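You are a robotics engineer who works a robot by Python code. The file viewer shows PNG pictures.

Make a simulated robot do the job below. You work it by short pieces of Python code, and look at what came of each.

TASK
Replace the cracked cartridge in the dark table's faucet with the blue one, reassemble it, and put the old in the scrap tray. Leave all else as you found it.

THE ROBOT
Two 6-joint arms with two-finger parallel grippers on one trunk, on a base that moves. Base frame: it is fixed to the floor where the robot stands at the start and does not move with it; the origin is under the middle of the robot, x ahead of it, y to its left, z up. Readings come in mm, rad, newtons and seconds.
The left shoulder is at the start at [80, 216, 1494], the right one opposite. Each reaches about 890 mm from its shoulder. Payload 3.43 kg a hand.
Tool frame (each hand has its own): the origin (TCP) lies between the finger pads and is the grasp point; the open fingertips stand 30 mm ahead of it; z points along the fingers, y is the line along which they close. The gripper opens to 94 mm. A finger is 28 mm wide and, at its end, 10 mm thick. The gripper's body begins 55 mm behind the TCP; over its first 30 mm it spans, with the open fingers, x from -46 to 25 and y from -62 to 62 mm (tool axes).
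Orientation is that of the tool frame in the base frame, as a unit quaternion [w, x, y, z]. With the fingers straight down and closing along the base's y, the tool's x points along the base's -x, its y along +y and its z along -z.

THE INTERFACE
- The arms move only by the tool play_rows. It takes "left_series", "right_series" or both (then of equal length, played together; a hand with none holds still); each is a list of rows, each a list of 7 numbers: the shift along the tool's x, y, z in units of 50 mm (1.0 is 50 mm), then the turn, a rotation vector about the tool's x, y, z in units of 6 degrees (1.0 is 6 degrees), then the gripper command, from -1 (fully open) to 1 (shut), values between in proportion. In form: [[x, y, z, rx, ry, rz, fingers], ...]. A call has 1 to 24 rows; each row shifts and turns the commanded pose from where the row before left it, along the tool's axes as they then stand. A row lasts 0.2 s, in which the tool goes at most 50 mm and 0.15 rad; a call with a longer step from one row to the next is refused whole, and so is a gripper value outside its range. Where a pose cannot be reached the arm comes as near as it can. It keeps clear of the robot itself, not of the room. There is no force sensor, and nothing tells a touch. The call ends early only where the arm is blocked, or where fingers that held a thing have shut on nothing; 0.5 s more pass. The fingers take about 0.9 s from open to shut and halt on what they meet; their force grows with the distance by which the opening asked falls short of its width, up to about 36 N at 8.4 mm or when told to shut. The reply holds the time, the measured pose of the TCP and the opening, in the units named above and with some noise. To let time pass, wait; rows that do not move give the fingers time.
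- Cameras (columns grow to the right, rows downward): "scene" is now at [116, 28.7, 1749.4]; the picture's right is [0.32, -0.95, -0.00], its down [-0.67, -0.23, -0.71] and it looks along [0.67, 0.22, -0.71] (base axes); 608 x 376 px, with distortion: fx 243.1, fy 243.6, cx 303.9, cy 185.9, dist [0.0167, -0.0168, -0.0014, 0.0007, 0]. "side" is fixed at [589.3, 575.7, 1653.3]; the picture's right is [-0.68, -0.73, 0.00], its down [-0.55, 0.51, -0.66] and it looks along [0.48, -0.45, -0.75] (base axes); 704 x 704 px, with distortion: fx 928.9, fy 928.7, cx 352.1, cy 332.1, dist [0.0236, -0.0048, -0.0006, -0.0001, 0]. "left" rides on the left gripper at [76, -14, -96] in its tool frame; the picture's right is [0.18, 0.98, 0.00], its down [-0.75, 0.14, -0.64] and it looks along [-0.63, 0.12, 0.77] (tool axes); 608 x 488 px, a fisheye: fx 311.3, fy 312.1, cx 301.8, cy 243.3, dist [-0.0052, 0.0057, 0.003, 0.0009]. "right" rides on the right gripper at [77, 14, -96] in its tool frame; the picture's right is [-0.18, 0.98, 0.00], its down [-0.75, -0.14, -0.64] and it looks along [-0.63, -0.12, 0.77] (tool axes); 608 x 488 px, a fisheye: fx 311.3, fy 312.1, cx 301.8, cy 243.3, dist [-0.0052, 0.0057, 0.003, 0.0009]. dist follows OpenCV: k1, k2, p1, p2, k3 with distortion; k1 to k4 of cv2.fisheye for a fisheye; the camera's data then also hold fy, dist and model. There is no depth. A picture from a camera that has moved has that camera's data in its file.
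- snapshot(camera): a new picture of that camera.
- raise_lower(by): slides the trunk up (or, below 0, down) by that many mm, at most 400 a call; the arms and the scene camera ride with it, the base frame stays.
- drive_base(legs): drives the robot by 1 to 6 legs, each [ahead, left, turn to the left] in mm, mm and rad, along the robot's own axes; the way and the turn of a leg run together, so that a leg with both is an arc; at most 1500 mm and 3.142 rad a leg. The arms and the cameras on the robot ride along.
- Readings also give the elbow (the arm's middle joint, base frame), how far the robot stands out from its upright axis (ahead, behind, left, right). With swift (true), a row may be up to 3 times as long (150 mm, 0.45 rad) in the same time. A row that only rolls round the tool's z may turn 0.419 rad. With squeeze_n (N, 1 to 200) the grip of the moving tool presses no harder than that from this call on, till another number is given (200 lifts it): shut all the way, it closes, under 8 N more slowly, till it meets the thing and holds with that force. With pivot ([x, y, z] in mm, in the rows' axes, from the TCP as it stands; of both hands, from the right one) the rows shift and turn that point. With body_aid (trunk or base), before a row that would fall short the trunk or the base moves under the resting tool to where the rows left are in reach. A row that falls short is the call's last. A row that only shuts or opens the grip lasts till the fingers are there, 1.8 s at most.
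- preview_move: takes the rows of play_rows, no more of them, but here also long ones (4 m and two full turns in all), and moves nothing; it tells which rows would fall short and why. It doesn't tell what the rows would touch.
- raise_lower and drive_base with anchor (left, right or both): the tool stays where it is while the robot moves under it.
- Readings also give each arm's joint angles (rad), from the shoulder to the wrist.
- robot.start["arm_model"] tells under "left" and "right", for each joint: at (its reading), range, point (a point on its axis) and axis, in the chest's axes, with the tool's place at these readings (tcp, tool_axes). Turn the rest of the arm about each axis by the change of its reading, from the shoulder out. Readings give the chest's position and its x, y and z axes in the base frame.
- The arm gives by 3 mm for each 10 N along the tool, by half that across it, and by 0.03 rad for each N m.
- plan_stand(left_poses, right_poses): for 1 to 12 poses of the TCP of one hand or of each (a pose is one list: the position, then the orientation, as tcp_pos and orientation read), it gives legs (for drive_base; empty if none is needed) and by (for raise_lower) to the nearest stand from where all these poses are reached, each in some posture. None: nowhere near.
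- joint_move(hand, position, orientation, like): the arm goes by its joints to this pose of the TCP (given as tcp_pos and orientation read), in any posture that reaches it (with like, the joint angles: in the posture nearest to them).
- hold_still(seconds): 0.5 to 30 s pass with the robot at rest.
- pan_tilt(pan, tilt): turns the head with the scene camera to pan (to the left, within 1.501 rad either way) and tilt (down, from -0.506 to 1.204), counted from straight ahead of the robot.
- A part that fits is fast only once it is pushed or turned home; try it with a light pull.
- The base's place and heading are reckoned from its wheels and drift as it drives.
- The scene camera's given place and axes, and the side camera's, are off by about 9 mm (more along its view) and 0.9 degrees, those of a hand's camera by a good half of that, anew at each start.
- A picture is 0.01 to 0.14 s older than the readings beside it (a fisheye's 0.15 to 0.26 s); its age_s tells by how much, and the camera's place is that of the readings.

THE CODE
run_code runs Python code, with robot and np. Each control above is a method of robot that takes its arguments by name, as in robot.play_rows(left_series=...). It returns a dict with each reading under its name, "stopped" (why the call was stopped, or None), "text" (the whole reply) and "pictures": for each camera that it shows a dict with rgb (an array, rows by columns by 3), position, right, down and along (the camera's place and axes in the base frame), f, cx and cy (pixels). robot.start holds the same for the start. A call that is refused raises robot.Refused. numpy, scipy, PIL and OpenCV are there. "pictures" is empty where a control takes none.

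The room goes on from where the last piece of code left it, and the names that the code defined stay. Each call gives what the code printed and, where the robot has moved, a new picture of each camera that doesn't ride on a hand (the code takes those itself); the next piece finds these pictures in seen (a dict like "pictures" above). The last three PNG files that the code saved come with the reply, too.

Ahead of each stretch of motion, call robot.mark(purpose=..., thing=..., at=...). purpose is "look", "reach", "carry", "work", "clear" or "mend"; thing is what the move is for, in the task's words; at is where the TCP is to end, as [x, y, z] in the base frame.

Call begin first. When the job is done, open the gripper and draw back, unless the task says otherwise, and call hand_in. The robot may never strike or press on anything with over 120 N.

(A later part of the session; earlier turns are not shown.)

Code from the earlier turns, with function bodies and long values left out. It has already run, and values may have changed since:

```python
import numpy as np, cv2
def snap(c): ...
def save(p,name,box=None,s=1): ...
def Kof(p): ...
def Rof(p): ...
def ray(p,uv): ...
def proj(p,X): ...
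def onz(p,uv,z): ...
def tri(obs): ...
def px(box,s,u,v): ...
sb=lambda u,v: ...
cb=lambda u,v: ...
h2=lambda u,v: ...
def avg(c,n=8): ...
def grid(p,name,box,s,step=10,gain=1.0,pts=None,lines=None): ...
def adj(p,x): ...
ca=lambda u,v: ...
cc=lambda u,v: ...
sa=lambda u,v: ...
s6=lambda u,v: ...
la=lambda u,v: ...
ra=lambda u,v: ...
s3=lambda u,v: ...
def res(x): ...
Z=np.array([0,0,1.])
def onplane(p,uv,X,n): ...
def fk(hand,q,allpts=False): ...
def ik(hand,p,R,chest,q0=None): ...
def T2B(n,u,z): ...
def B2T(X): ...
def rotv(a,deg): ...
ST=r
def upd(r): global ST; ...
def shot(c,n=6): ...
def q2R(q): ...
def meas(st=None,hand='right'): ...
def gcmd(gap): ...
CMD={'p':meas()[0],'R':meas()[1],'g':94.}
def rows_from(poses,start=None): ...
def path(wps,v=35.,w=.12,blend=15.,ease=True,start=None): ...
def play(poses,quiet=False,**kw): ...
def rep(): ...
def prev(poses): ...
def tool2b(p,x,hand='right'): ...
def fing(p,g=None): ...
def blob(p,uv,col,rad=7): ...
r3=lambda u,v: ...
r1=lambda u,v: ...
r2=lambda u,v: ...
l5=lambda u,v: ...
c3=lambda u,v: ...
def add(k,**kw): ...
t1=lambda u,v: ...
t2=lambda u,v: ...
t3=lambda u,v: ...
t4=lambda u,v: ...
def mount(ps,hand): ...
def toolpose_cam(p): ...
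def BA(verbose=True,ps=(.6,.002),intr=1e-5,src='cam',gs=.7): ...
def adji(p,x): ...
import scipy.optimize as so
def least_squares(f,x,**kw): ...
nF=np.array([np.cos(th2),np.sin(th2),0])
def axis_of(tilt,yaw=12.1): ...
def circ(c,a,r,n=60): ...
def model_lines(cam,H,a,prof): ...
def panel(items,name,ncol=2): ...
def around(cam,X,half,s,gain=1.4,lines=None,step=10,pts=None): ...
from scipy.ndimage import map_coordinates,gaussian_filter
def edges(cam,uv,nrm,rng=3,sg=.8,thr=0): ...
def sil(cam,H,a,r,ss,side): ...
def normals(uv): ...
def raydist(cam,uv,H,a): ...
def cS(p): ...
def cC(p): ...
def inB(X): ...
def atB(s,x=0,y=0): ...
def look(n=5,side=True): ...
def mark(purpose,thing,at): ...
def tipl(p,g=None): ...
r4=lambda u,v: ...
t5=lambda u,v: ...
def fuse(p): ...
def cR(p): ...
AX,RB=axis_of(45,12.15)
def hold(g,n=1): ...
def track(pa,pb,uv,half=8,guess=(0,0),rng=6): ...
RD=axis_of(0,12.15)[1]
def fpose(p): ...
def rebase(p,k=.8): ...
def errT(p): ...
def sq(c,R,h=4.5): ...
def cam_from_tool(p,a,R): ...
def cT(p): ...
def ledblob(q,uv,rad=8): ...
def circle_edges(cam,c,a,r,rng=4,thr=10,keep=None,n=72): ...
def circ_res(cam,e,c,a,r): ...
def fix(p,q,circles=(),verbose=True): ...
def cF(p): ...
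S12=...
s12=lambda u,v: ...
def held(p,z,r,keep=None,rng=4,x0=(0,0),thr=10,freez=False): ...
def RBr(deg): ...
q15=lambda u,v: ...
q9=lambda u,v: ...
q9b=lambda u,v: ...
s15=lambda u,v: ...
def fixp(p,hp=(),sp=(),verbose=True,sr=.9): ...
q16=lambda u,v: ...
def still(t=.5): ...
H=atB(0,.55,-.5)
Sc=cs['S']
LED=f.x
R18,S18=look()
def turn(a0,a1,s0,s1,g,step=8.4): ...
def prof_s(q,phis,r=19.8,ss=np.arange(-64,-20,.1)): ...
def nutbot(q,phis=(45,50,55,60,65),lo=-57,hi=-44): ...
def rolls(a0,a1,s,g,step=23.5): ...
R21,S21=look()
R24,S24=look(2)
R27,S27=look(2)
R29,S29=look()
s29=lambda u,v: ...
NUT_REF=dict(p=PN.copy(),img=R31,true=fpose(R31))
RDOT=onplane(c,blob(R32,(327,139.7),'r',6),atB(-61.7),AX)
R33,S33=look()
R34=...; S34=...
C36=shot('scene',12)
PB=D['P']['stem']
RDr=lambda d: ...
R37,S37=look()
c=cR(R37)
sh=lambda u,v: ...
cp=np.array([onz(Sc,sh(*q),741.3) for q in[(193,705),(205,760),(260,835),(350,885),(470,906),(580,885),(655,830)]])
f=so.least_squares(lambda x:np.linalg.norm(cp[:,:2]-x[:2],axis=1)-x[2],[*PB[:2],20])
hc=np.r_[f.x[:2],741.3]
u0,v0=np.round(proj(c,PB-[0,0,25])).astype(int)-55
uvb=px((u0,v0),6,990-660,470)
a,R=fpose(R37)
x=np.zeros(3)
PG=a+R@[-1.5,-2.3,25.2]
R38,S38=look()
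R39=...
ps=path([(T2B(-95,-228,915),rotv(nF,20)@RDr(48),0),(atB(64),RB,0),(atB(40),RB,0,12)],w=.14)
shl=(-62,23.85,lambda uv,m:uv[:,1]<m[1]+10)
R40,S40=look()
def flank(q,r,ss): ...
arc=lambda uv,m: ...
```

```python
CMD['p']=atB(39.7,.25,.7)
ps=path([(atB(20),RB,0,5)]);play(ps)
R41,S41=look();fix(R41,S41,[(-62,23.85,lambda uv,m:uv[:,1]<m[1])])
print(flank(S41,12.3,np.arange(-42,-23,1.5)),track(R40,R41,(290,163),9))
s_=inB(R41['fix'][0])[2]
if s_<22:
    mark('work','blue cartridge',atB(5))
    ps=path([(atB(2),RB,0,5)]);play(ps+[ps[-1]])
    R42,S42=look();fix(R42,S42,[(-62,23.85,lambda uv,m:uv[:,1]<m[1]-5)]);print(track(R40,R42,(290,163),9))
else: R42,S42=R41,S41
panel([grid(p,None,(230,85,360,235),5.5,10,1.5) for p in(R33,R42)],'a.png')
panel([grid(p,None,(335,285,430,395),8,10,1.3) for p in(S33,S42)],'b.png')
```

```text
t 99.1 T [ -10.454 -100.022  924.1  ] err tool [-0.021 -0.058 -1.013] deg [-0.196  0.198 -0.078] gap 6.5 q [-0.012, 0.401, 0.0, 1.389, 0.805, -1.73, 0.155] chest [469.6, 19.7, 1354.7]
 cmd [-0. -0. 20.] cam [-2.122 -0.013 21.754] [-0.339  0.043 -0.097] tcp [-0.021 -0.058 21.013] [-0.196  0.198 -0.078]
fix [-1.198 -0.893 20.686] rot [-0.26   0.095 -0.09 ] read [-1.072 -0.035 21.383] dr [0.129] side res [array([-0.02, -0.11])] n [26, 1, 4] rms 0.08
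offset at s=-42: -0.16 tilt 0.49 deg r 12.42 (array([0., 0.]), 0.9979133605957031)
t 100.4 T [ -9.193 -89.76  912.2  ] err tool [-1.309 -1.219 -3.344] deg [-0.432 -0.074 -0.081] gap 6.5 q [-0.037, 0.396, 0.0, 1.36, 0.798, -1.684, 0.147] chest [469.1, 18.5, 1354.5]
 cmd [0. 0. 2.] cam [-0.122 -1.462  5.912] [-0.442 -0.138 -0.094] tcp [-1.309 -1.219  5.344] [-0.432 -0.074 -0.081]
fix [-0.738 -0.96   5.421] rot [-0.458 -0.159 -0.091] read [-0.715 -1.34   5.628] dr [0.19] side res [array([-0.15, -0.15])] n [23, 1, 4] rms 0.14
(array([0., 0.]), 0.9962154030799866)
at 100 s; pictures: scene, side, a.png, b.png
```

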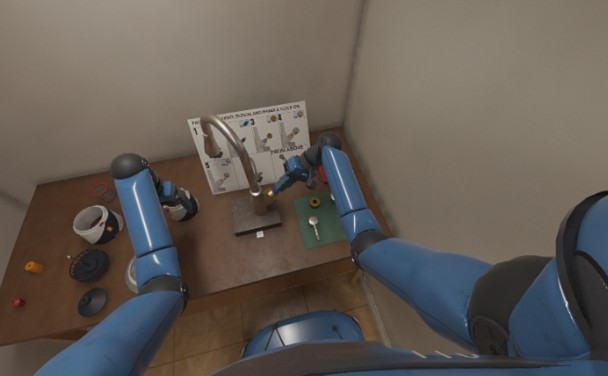

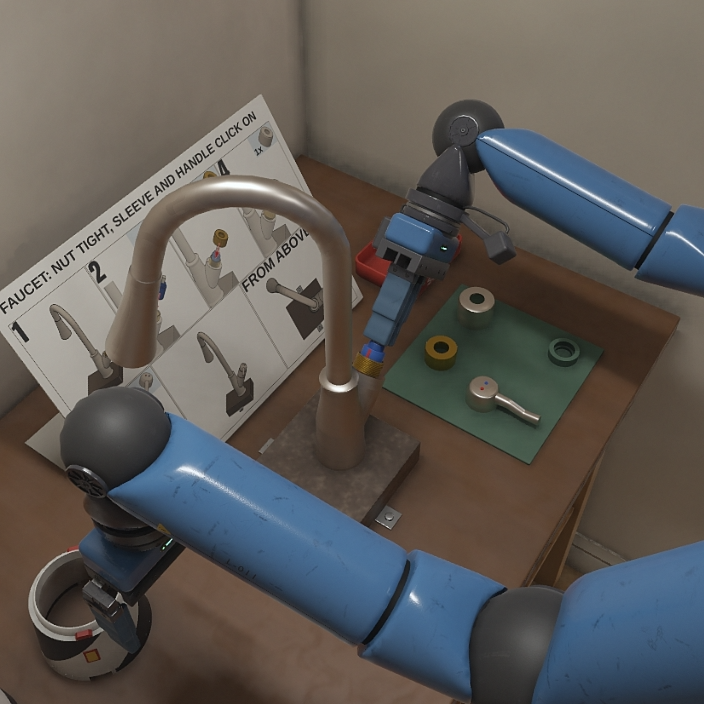

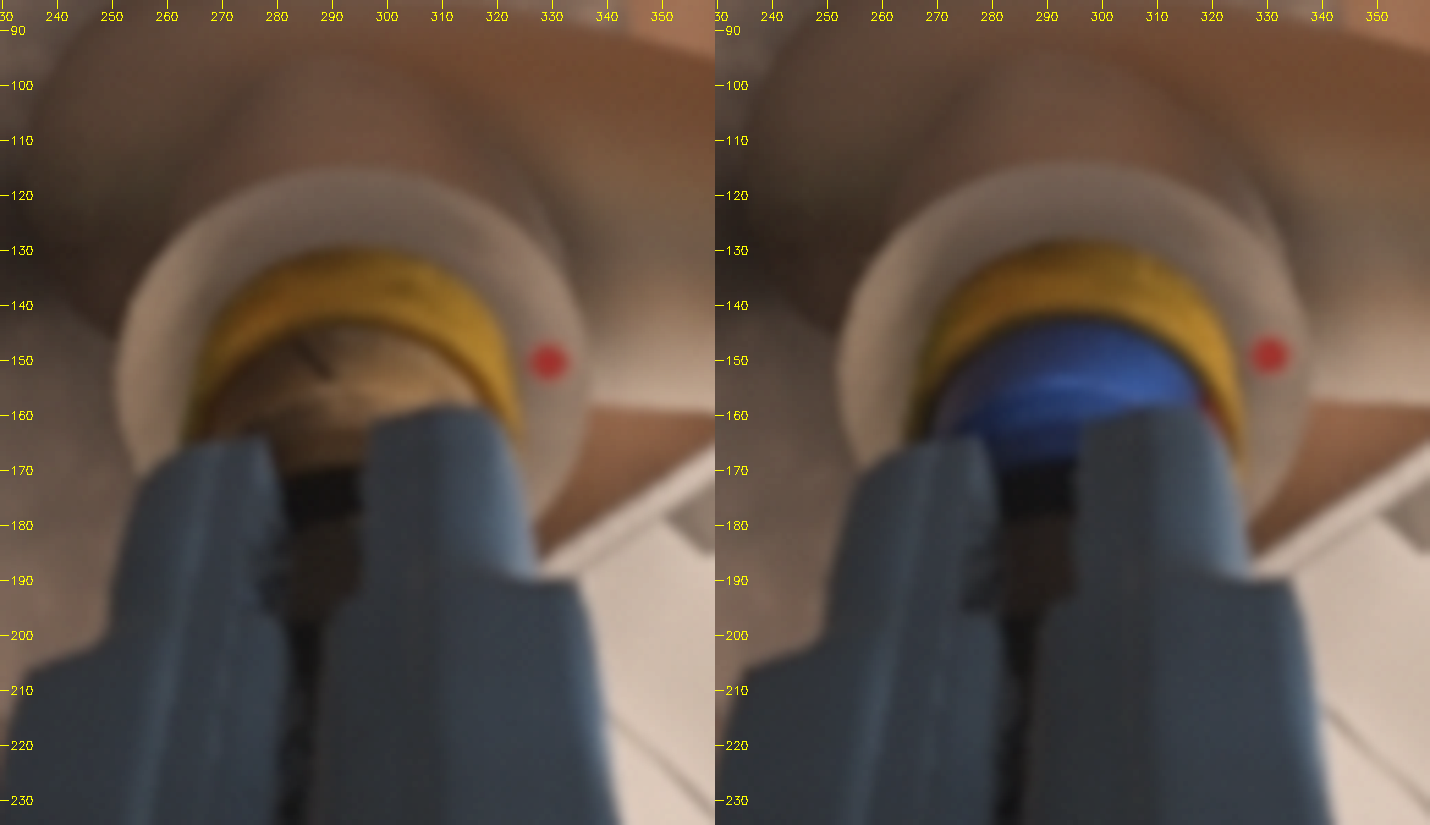

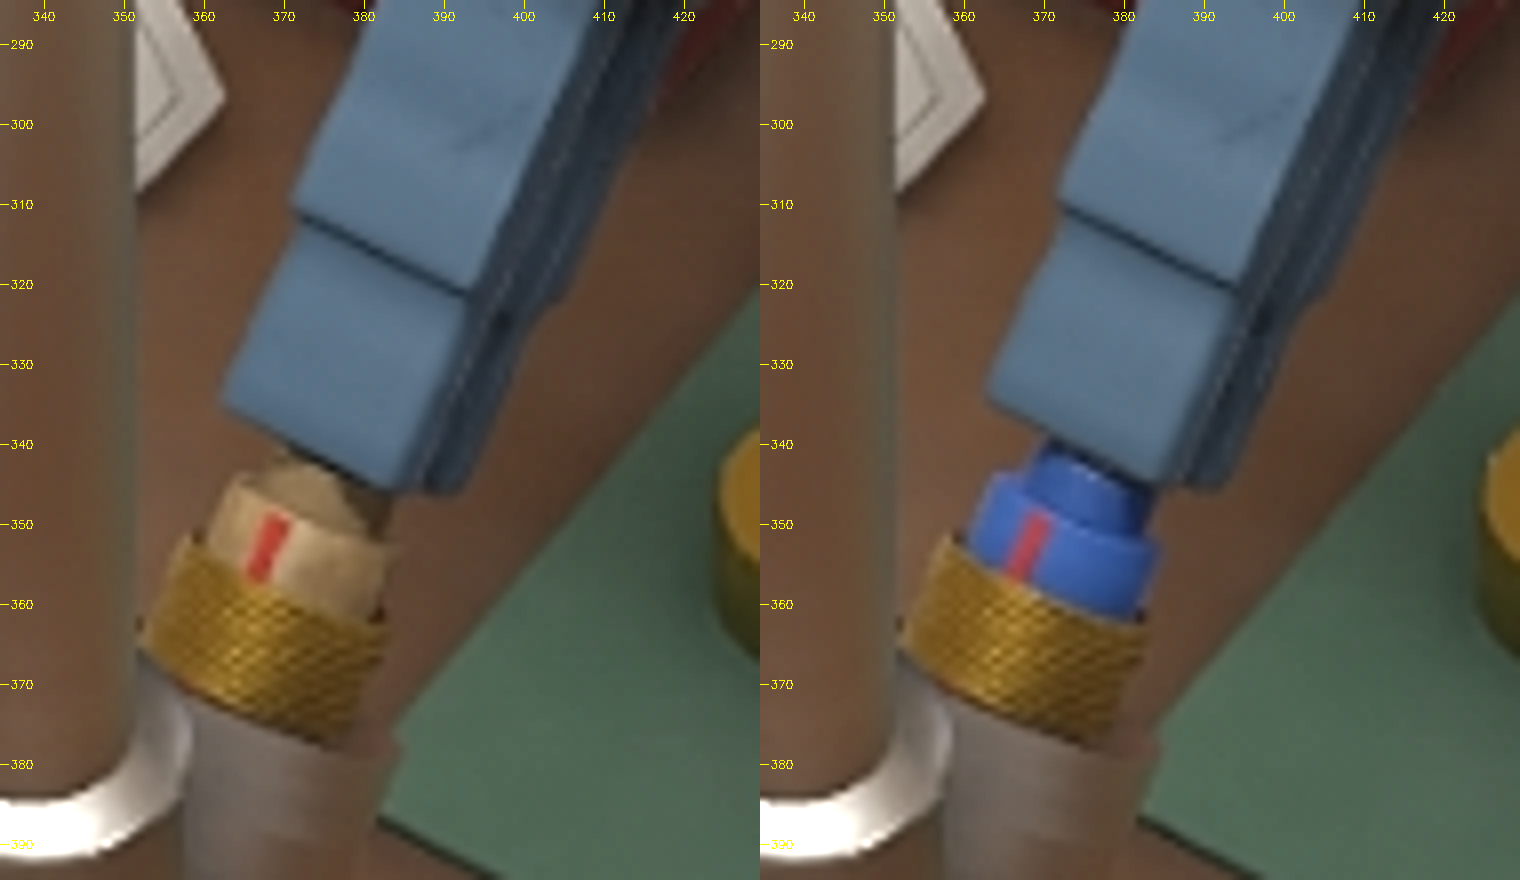

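```python
play([(atB(-.5,0,.3),RB,0),(atB(-.5,0,.3),RB,0),(atB(4.5,0,.3),RB,0),(atB(4.5,0,.3),RB,26)])
R43,S43=look()
def stripe(q):
    ss=np.arange(-44,-28,.1);img=q['rgb'].astype(float);uv=proj(Sc,np.array([atB(s,0,12.4) for s in ss]));v=map_coordinates(img[...,1],[uv[:,1],uv[:,0]],order=3);g=np.gradient(gaussian_filter(v,3));return ss[g.argmax()]
panel([grid(p,None,(345,320,400,385),11,10,1.3) for p in(S29,S43)],'b.png')
```

```text
t 101.7 T [ -9.116 -89.878 911.   ] err tool [-1.386 -2.451 -0.08 ] deg [ 0.076 -0.038 -0.04 ] gap 25.8 q [-0.037, 0.396, 0.0, 1.361, 0.791, -1.689, 0.148] chest [469.4, 19.2, 1353.2]
 cmd [-0.   0.3  4.5] cam [-0.891 -1.37   5.549] [ 0.144 -0.04   0.015] tcp [-1.386 -2.151  4.58 ] [ 0.076 -0.038 -0.04 ]
at 102 s; pictures: scene, side, b.png
```

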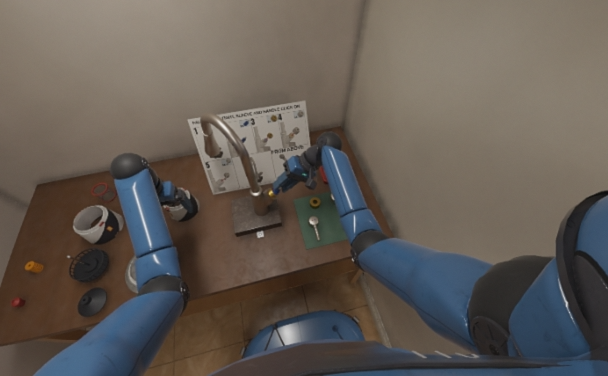

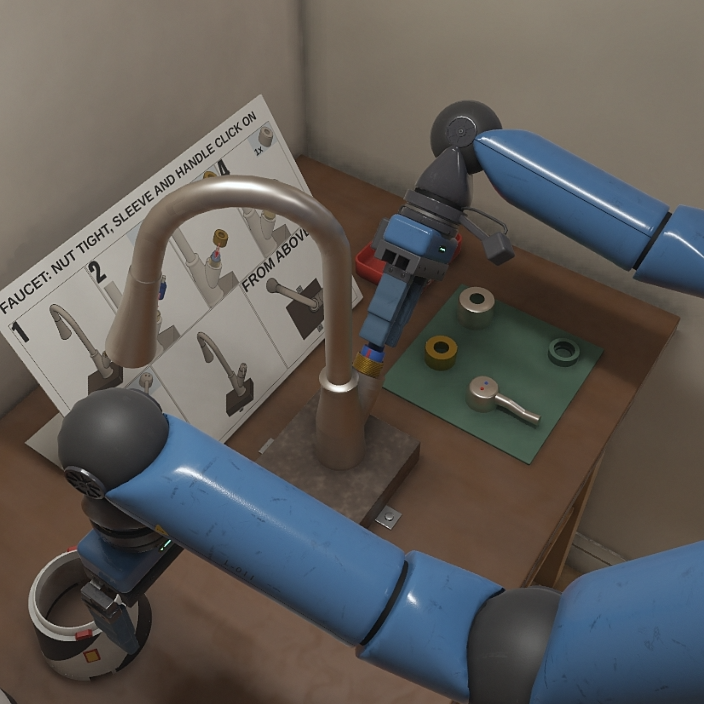

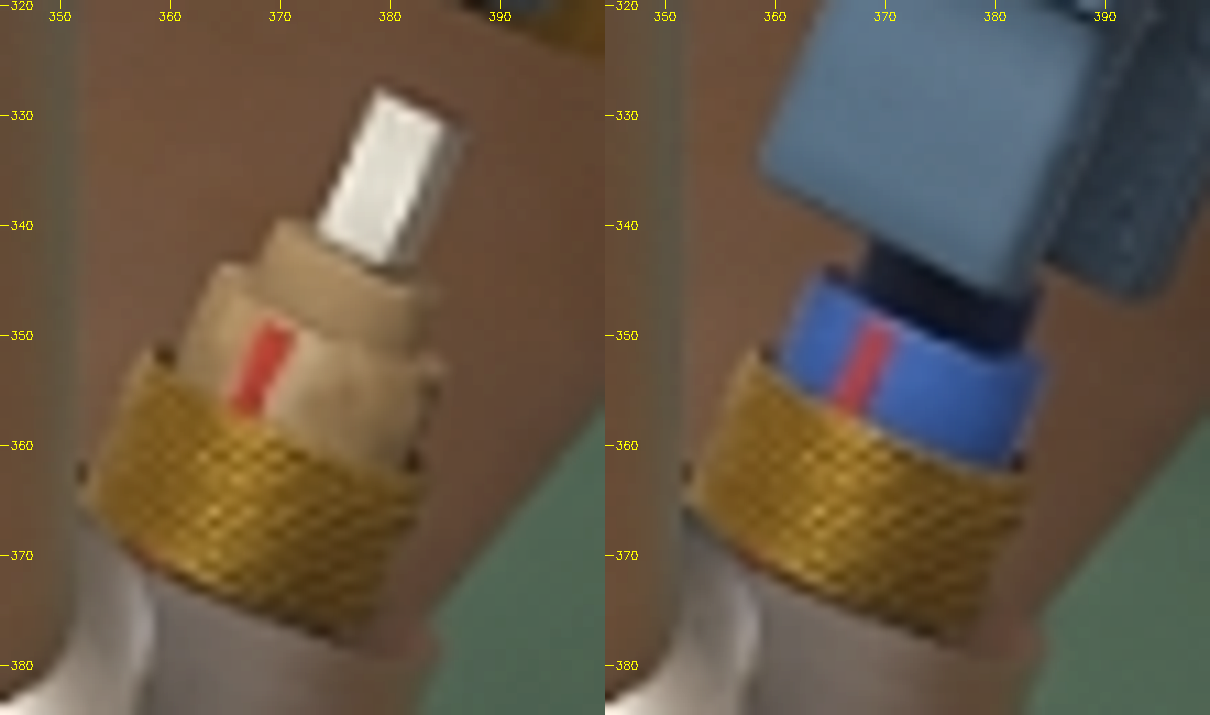

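```python
rebase(R43,.6)
PNt=NUT_REF['true'][0]-[0,0,1.2]
ps=path([(atB(42),RB,30,22),(T2B(-18,-172,900),rotv(nF,20)@RD,44),(PNt+[0,0,60],RD,54),(PNt+[0,0,25],RD,54,22)]);prev(ps)
mark('reach','faucet nut',PNt)
play(ps+[ps[-1]])
R44,S44=look();a,R=fpose(R44);dz=a[2]-PNt[2];print(errT(R44),dz,held(R44,12+dz,19.6,thr=5,rng=6),held(R44,12+dz,19.65,thr=5,rng=6,freez=True))
print('stem shift',track(S29,S44,(380,333),7))
panel([grid(p,None,(345,320,400,385),10,10,1.3) for p in(S29,S44)]+[grid(R44,None,(200,90,400,280),3,10,1.4)],'b.png',3)
```

```text
every row is in reach
t 104.6 T [ -26.399 -197.64   803.8  ] err tool [ 1.941 -2.383 -2.219] deg [-0.012  0.114  0.09 ] gap 53.6 q [-0.115, 0.349, 0.0, 1.283, 0.0, -1.632, 0.099] chest [469.1, 19.3, 1353.3]
 cmd [  14.238 -154.004    1.69 ] cam [  16.057 -154.61     4.821] [ 0.053 -0.005  0.018] tcp [  16.179 -154.12     4.945] [-0.012  0.114  0.09 ]
[-1.878 -2.514  2.002] 27.00232441402943 (array([-2.198,  1.538,  0.156]), 72, np.float64(0.15)) (array([-1.813,  1.619, -0.702]), 72, np.float64(0.15))
stem shift (array([ 0.25, -1.  ]), 0.9862773418426514)
at 105 s; pictures: scene, side, b.png
```

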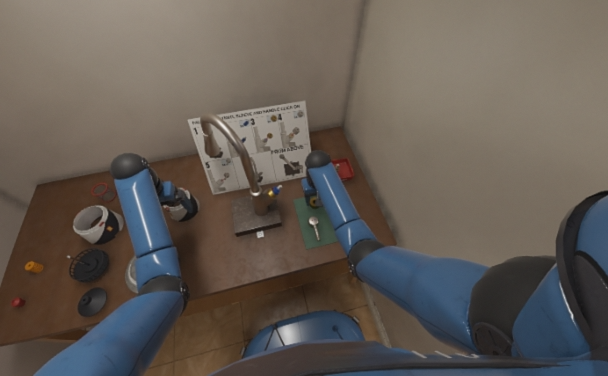

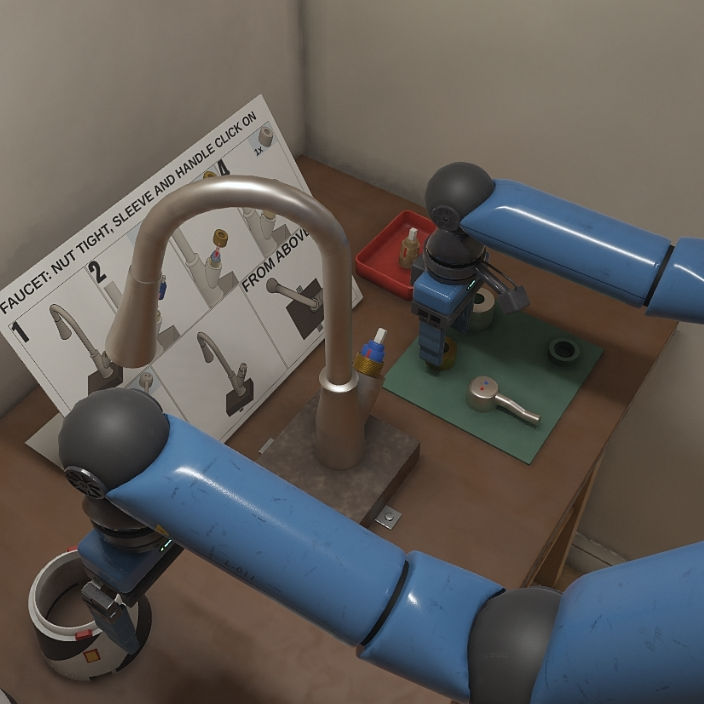

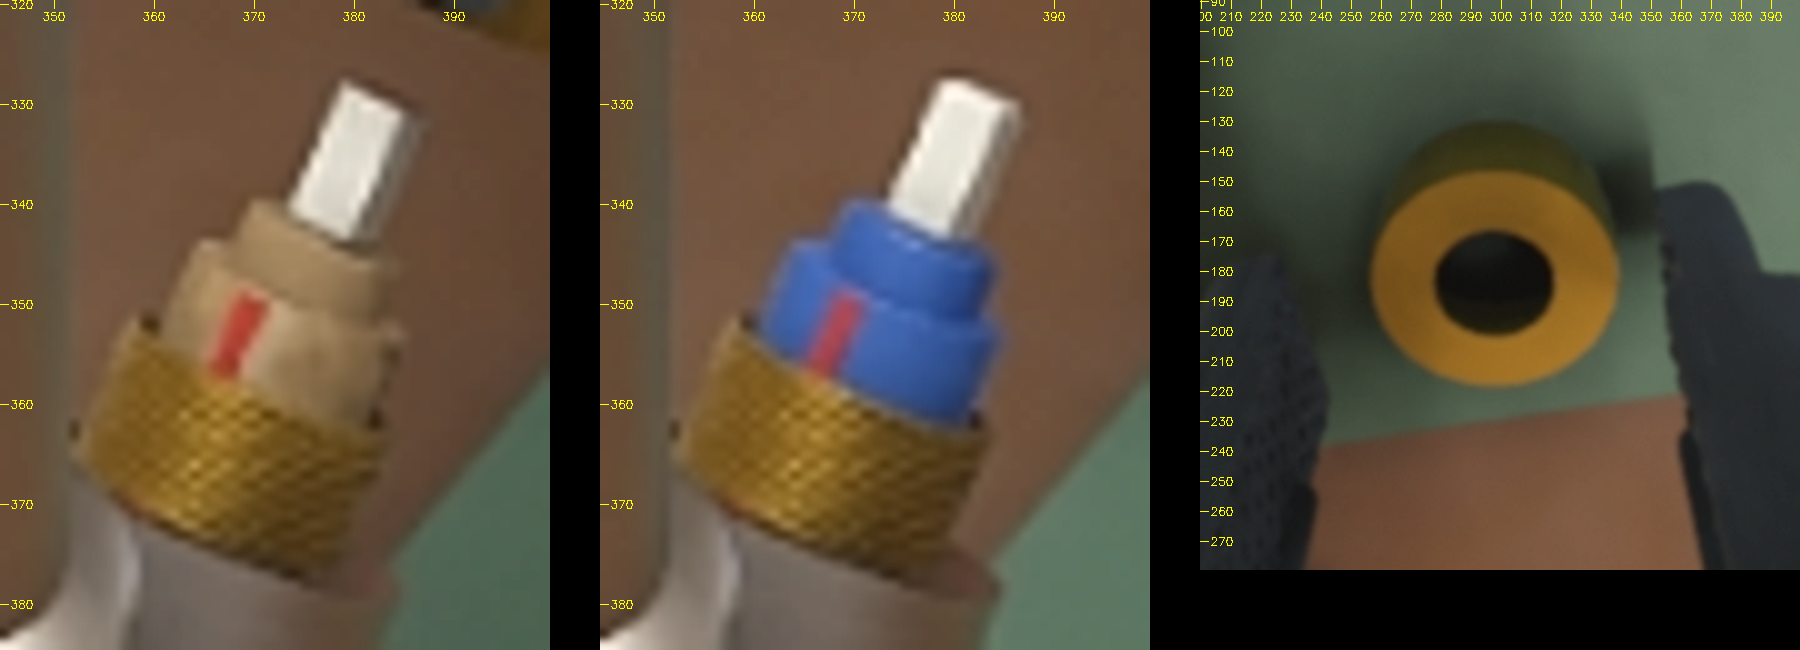

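```python
CMD['p']=a.copy();PG=a+R@[-1.4,1.7,26.0]
ps=path([(PG,RD,50,10)]);play(ps+[(PG,RD,0)])
R45,S45=look();print(errT(R45),held(R45,12,19.6,thr=5),held(R45,12,19.65,thr=5,freez=True))
if 36<ST['right_finger_gap']<42:
    mark('carry','faucet nut',atB(-15))
    ps=path([(PG+[0,0,55],RD,0,28),(T2B(-18,-172,910),rotv(nF,20)@RD,0),(atB(55),RB,0),(atB(28),RB,0,14)])
    play(ps+[ps[-1]])
    R46,S46=look();fix(R46,S46,[shl]);print(held(R46,12,19.6,thr=5),flank(S46,19.7,np.arange(-5,-3,.5)) if 0 else '')
    panel([grid(R46,None,(220,80,380,270),4.4,10,1.4),grid(S46,None,(335,285,430,395),8,10,1.3,lines=[sil(Sc,H,AX,19.8,np.array([-60,20.]),sd) for sd in(1,-1)])],'b.png',2)
```

```text
t 106.7 T [ -25.555 -192.708  775.6  ] err tool [0.581 3.37  1.981] deg [-0.024  0.228 -0.024] gap 38.9 q [-0.124, 0.367, 0.0, 1.171, -0.002, -1.539, 0.11] chest [469.1, 19.2, 1353.3]
 cmd [  14.741 -171.556  -14.698] cam [  15.879 -169.008  -18.968] [ 0.144  0.088 -0.064] tcp [  15.322 -170.574  -18.482] [-0.024  0.228 -0.024]
[-0.863  4.095 -1.599] (array([-2.205, -0.224,  0.393]), 63, np.float64(0.14)) (array([-0.972,  0.067, -1.785]), 63, np.float64(0.14))
t 109.5 T [  -9.436 -103.407  926.9  ] err tool [-1.03  -0.474  2.611] deg [0.132 0.351 0.245] gap 38.9 q [-0.009, 0.403, 0.0, 1.398, 0.798, -1.744, 0.161] chest [469.3, 19.4, 1353.3]
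 cmd [ 0.  0. 28.] cam [-1.245 -0.718 25.966] [0.193 0.244 0.102] tcp [-1.03  -0.474 25.389] [0.132 0.351 0.245]
fix [-2.302 -1.208 25.534] rot [ 0.172 -0.172  0.609] read [-1.138 -0.596 25.677] dr [-0.184] side res [array([-0.02, -0.17]), array([-0.09, -0.16])] n [30, 2, 4] rms 0.24
(array([-2.082, -0.258,  0.265]), 46, np.float64(0.22))
at 109 s; pictures: scene, side, b.png
```

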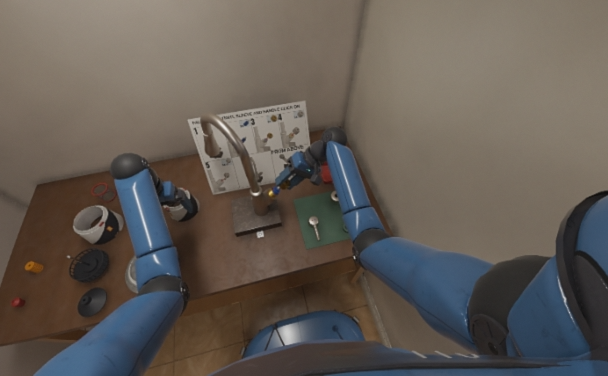

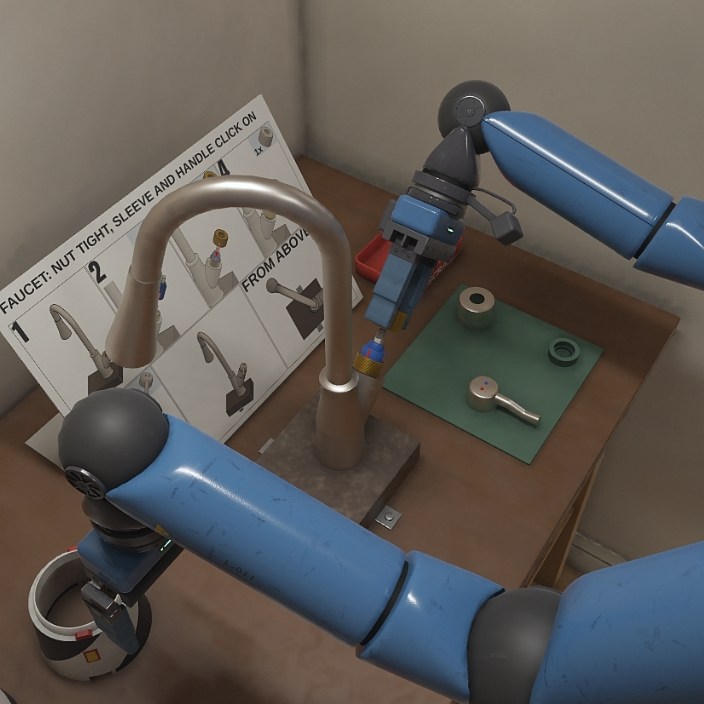

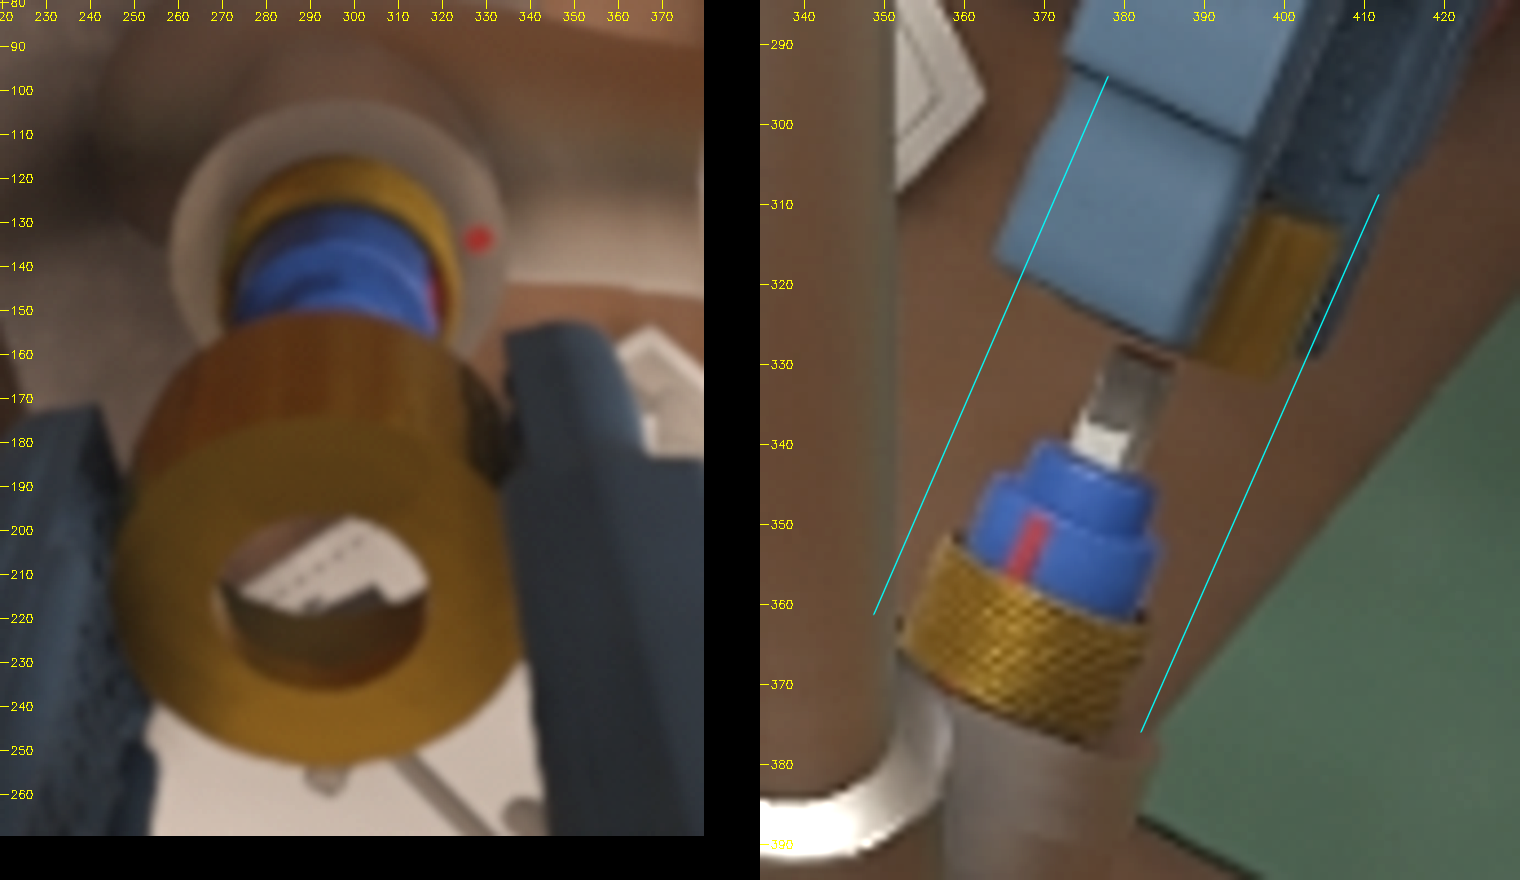

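```python
NO=np.array([-1.1,0,0])
def nutpose(s,deg,g=0,x=.3,y=0): R=RBr(deg);return (atB(s,x,y)-R@NO,R,g)
CMD['p']=atB(25.8,-2.0,-1.0)
ps=path([(*nutpose(14,0),8),(*nutpose(-8.5,0),8)]);play(ps+[ps[-1]])
R47,S47=look();fix(R47,S47,[(-62,23.85,lambda uv,m:uv[:,1]<m[1]-10)]);print(held(R47,10.5,19.6,thr=5))
print('dot',blob(R47,proj(cF(R47),RDOT),'r',6)-proj(cF(R47),RDOT))
c=cF(R47)
panel([grid(R47,None,(220,100,380,290),4.4,10,1.4,lines=model_lines(c,H,AX,[(-62,23.85)]),pts=[proj(c,RDOT)]),grid(S47,None,(335,285,430,395),8,10,1.3,lines=[sil(Sc,H,AX,19.8,np.array([-60,20.]),sd) for sd in(1,-1)])],'b.png',2)
```

```text
t 111.3 T [-13.653 -78.997 903.9  ] err tool [ 1.723  0.531 -0.357] deg [-0.2    0.155  0.027] gap 38.9 q [-0.058, 0.384, 0.0, 1.354, 0.792, -1.662, 0.148] chest [469.2, 19.3, 1353.3]
 cmd [ 1.4  0.  -8.5] cam [ 2.694  2.031 -8.748] [-0.141  0.154  0.024] tcp [ 3.123  0.531 -8.143] [-0.2    0.155  0.027]
fix [ 2.75   0.375 -8.783] rot [-0.173  0.084 -0.022] read [ 2.908  1.281 -8.445] dr [0.006] side res [array([ 0.05, -0.12]), array([-0.23,  0.  ])] n [6, 0, 4] rms 0.27
(array([-1.137, -0.083, -0.01 ]), 48, np.float64(0.35))
dot [-0.1   -1.014]
at 111 s; pictures: scene, side, b.png
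```

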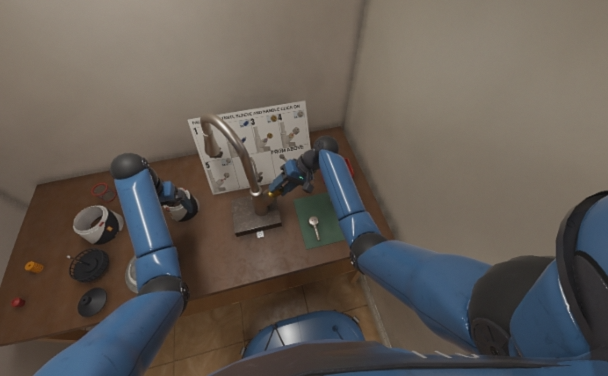

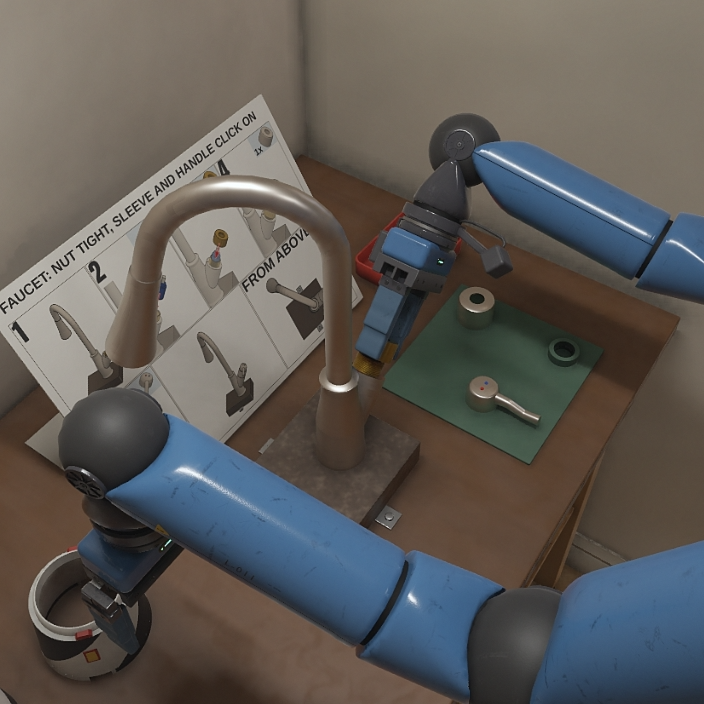

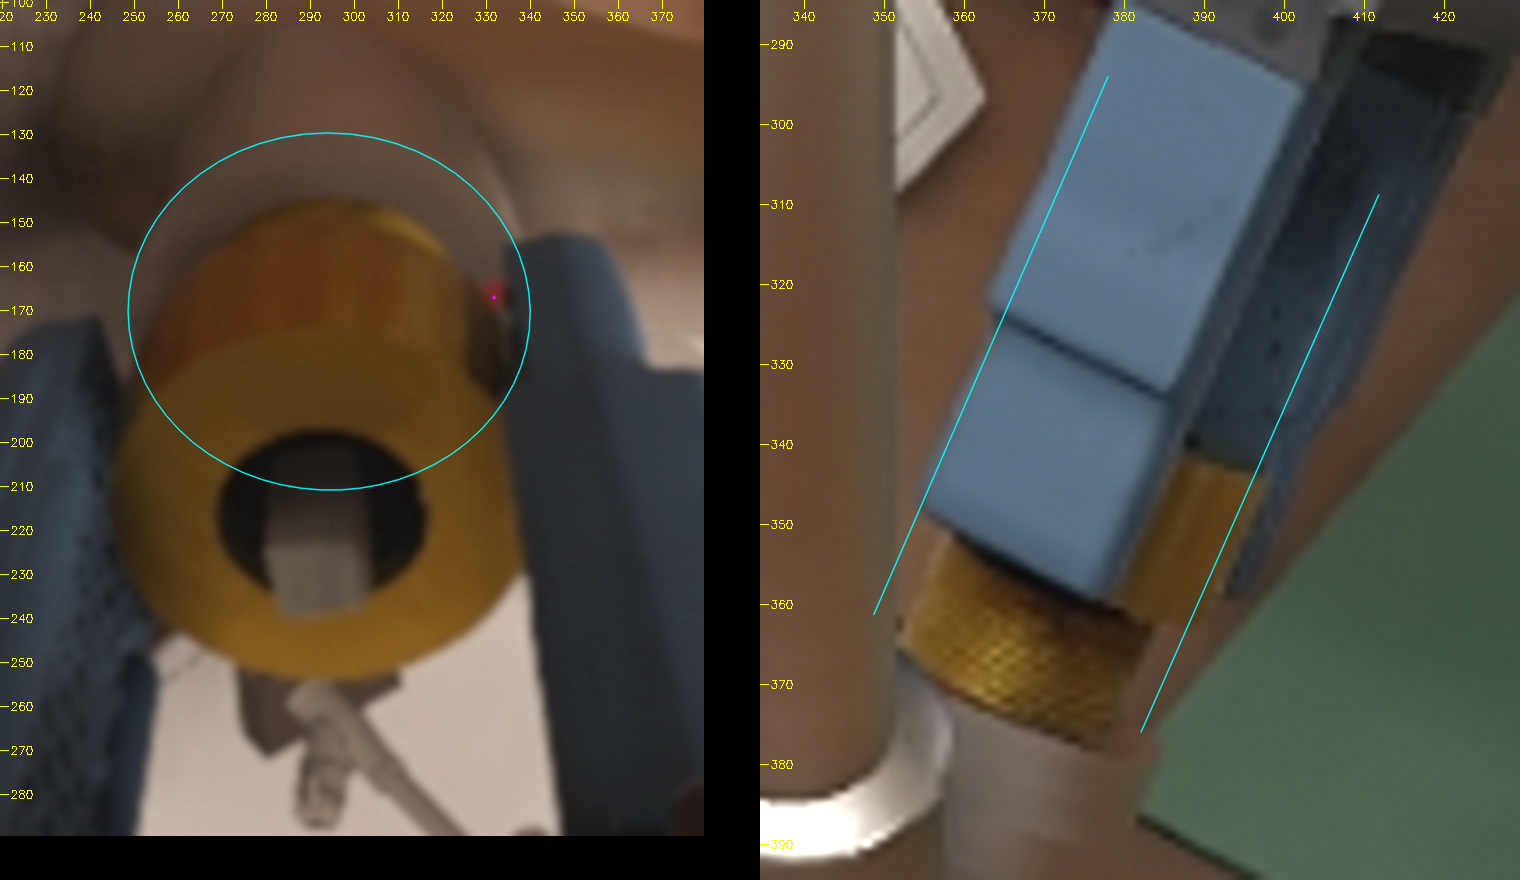

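```python
CMD['p']=atB(-8.7,2.35,.25)
mark('work','faucet nut',atB(-21.5))
play([nutpose(s,d) for s,d in((-10,-4),(-12,-12),(-14,-20),(-16,-28),(-17.5,-36),(-19,-44),(-19.5,-50))])
R48,S48=look(3);print(nutbot(S48,(95,100,105,110)),nutbot(S12,(95,100,105,110)),held(R48,10.5,19.6,thr=5))
panel([grid(R48,None,(220,100,380,290),4.4,10,1.4),grid(S48,None,(335,285,430,395),8,10,1.3,lines=[sil(Sc,H,AX,19.8,np.array([-60,20.]),sd) for sd in(1,-1)])],'b.png',2)
```

```text
t 113.1 T [-11.685 -73.588 896.3  ] err tool [ 0.223 -0.013 -2.162] deg [-0.246 -0.023  1.038] gap 38.8 q [-0.07, 0.393, 0.0, 1.321, 0.787, -1.634, -0.714] chest [470.2, 18.9, 1353.7]
 cmd [  1.007  -0.843 -19.5  ] cam [  2.547   0.522 -17.132] [-0.16  -0.114  1.004] tcp [  1.141  -1.022 -17.338] [-0.246 -0.023  1.038]
(np.float64(-49.3), np.float64(5.06)) (np.float64(-54.0), np.float64(6.13)) (array([-1.052, -0.301,  0.284]), 57, np.float64(0.29))
at 113 s; pictures: scene, side, b.png
```

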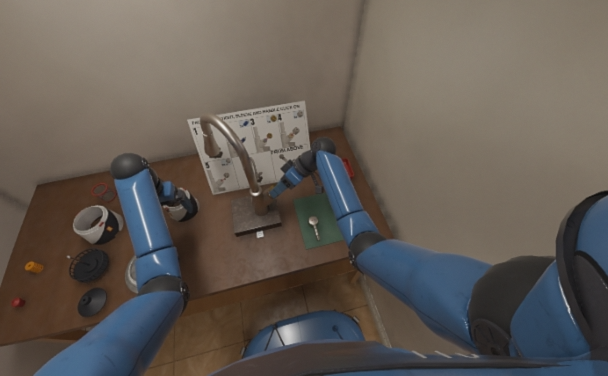

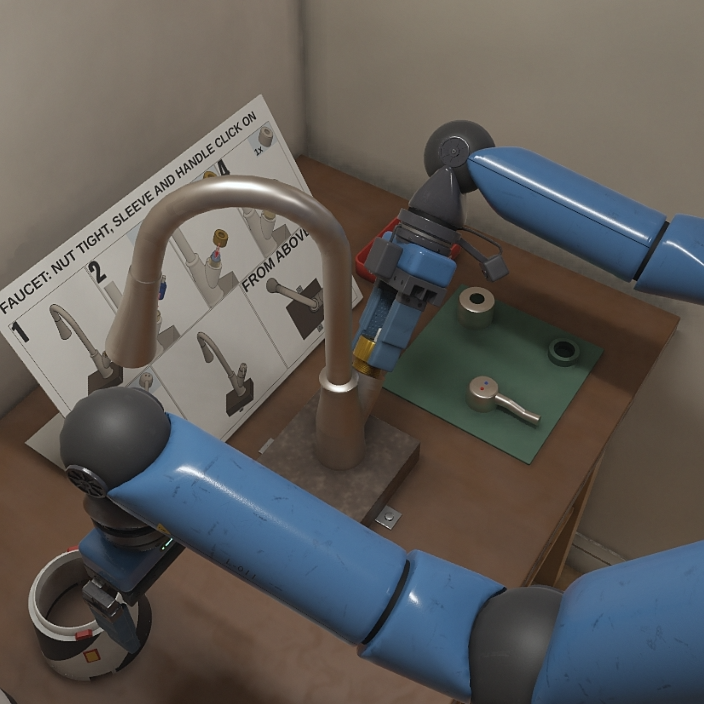

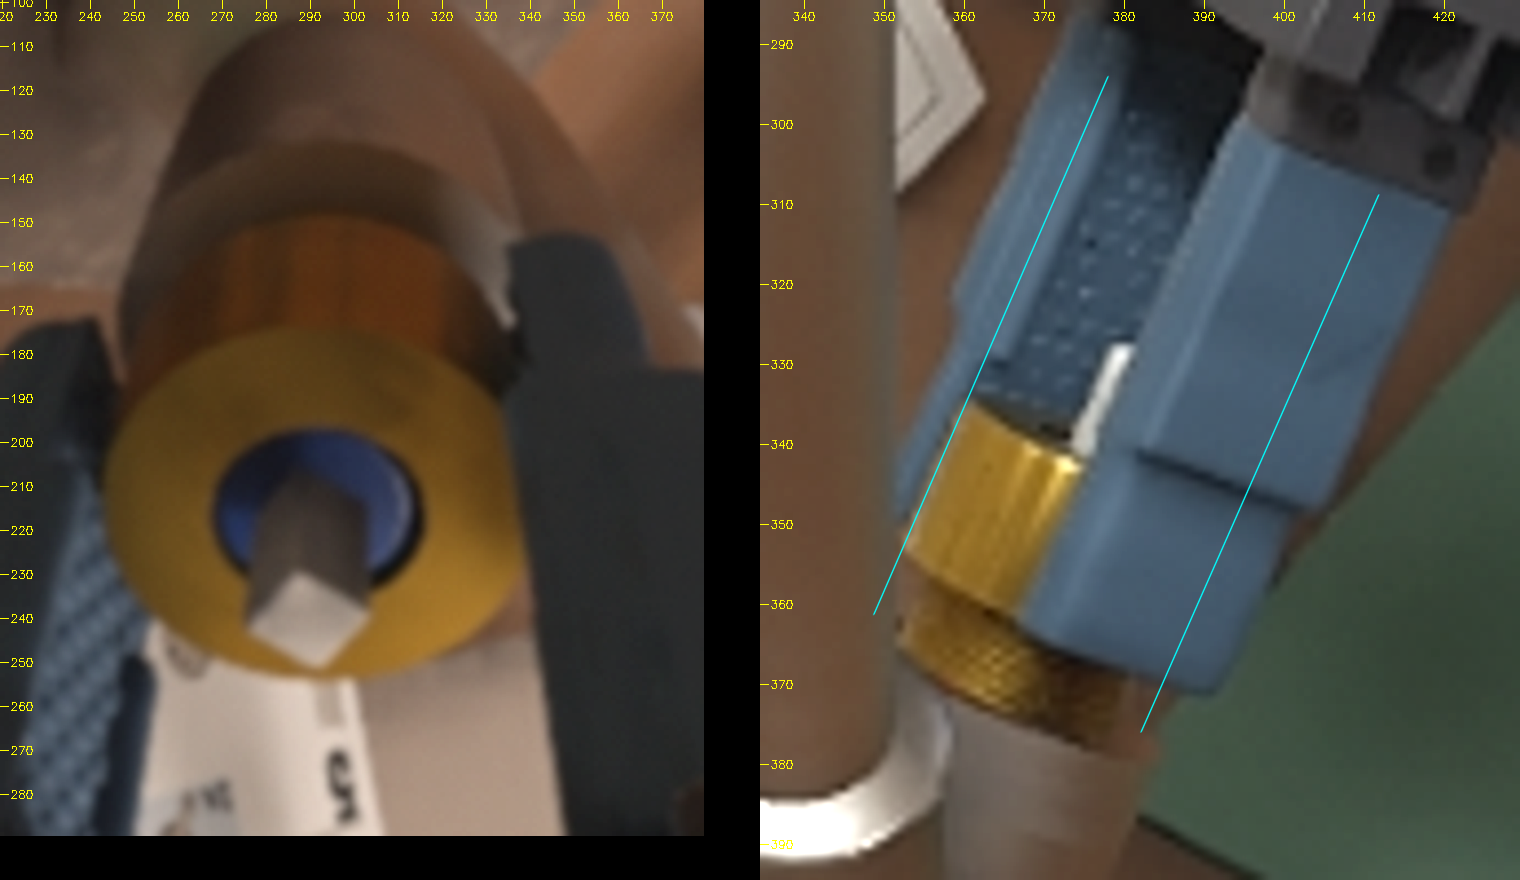

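```python
play([nutpose(-19.5,d) for d in(-44,-36,-28,-20)]+[(atB(-19.8,.6,-.1),RBr(-12),0),(atB(-20,0,0),RBr(-4),0)]+[(atB(-20),RBr(a),0) for a in(12,32,52,72,92,112,130,146,155,155)])
R49,S49=look();PH2=(120,125,130)
print(nutbot(S49,PH2),nutbot(S18,PH2),nutbot(S21,PH2),nutbot(S24,PH2),nutbot(S27,PH2),held(R49,10.5,19.6,thr=5))
panel([grid(R49,None,(200,110,400,300),3,10,1.4)]+[grid(p,None,(335,310,415,395),7,10,1.3) for p in(S27,S49)],'b.png',3)
```

```text
t 116.4 T [-11.785 -72.136 896.3  ] err tool [-1.119 -0.528 -1.635] deg [-0.137 -0.101 -0.176] gap 38.7 q [-0.073, 0.394, 0.0, 1.319, 0.784, -1.632, 2.843] chest [470.5, 18.7, 1353.6]
 cmd [  0.   0. -20.] cam [  0.001   0.295 -17.74 ] [-0.023 -0.103 -0.29 ] tcp [  1.237   0.005 -18.365] [-0.137 -0.101 -0.176]
(np.float64(-50.2), np.float64(3.0)) (np.float64(-53.8), np.float64(2.94)) (np.float64(-56.9), np.float64(2.51)) (np.float64(-56.9), np.float64(2.5)) (np.float64(-49.8), np.float64(2.63)) (array([-1.286, -0.271,  0.253]), 57, np.float64(0.31))
at 116 s; pictures: scene, side, b.png
```

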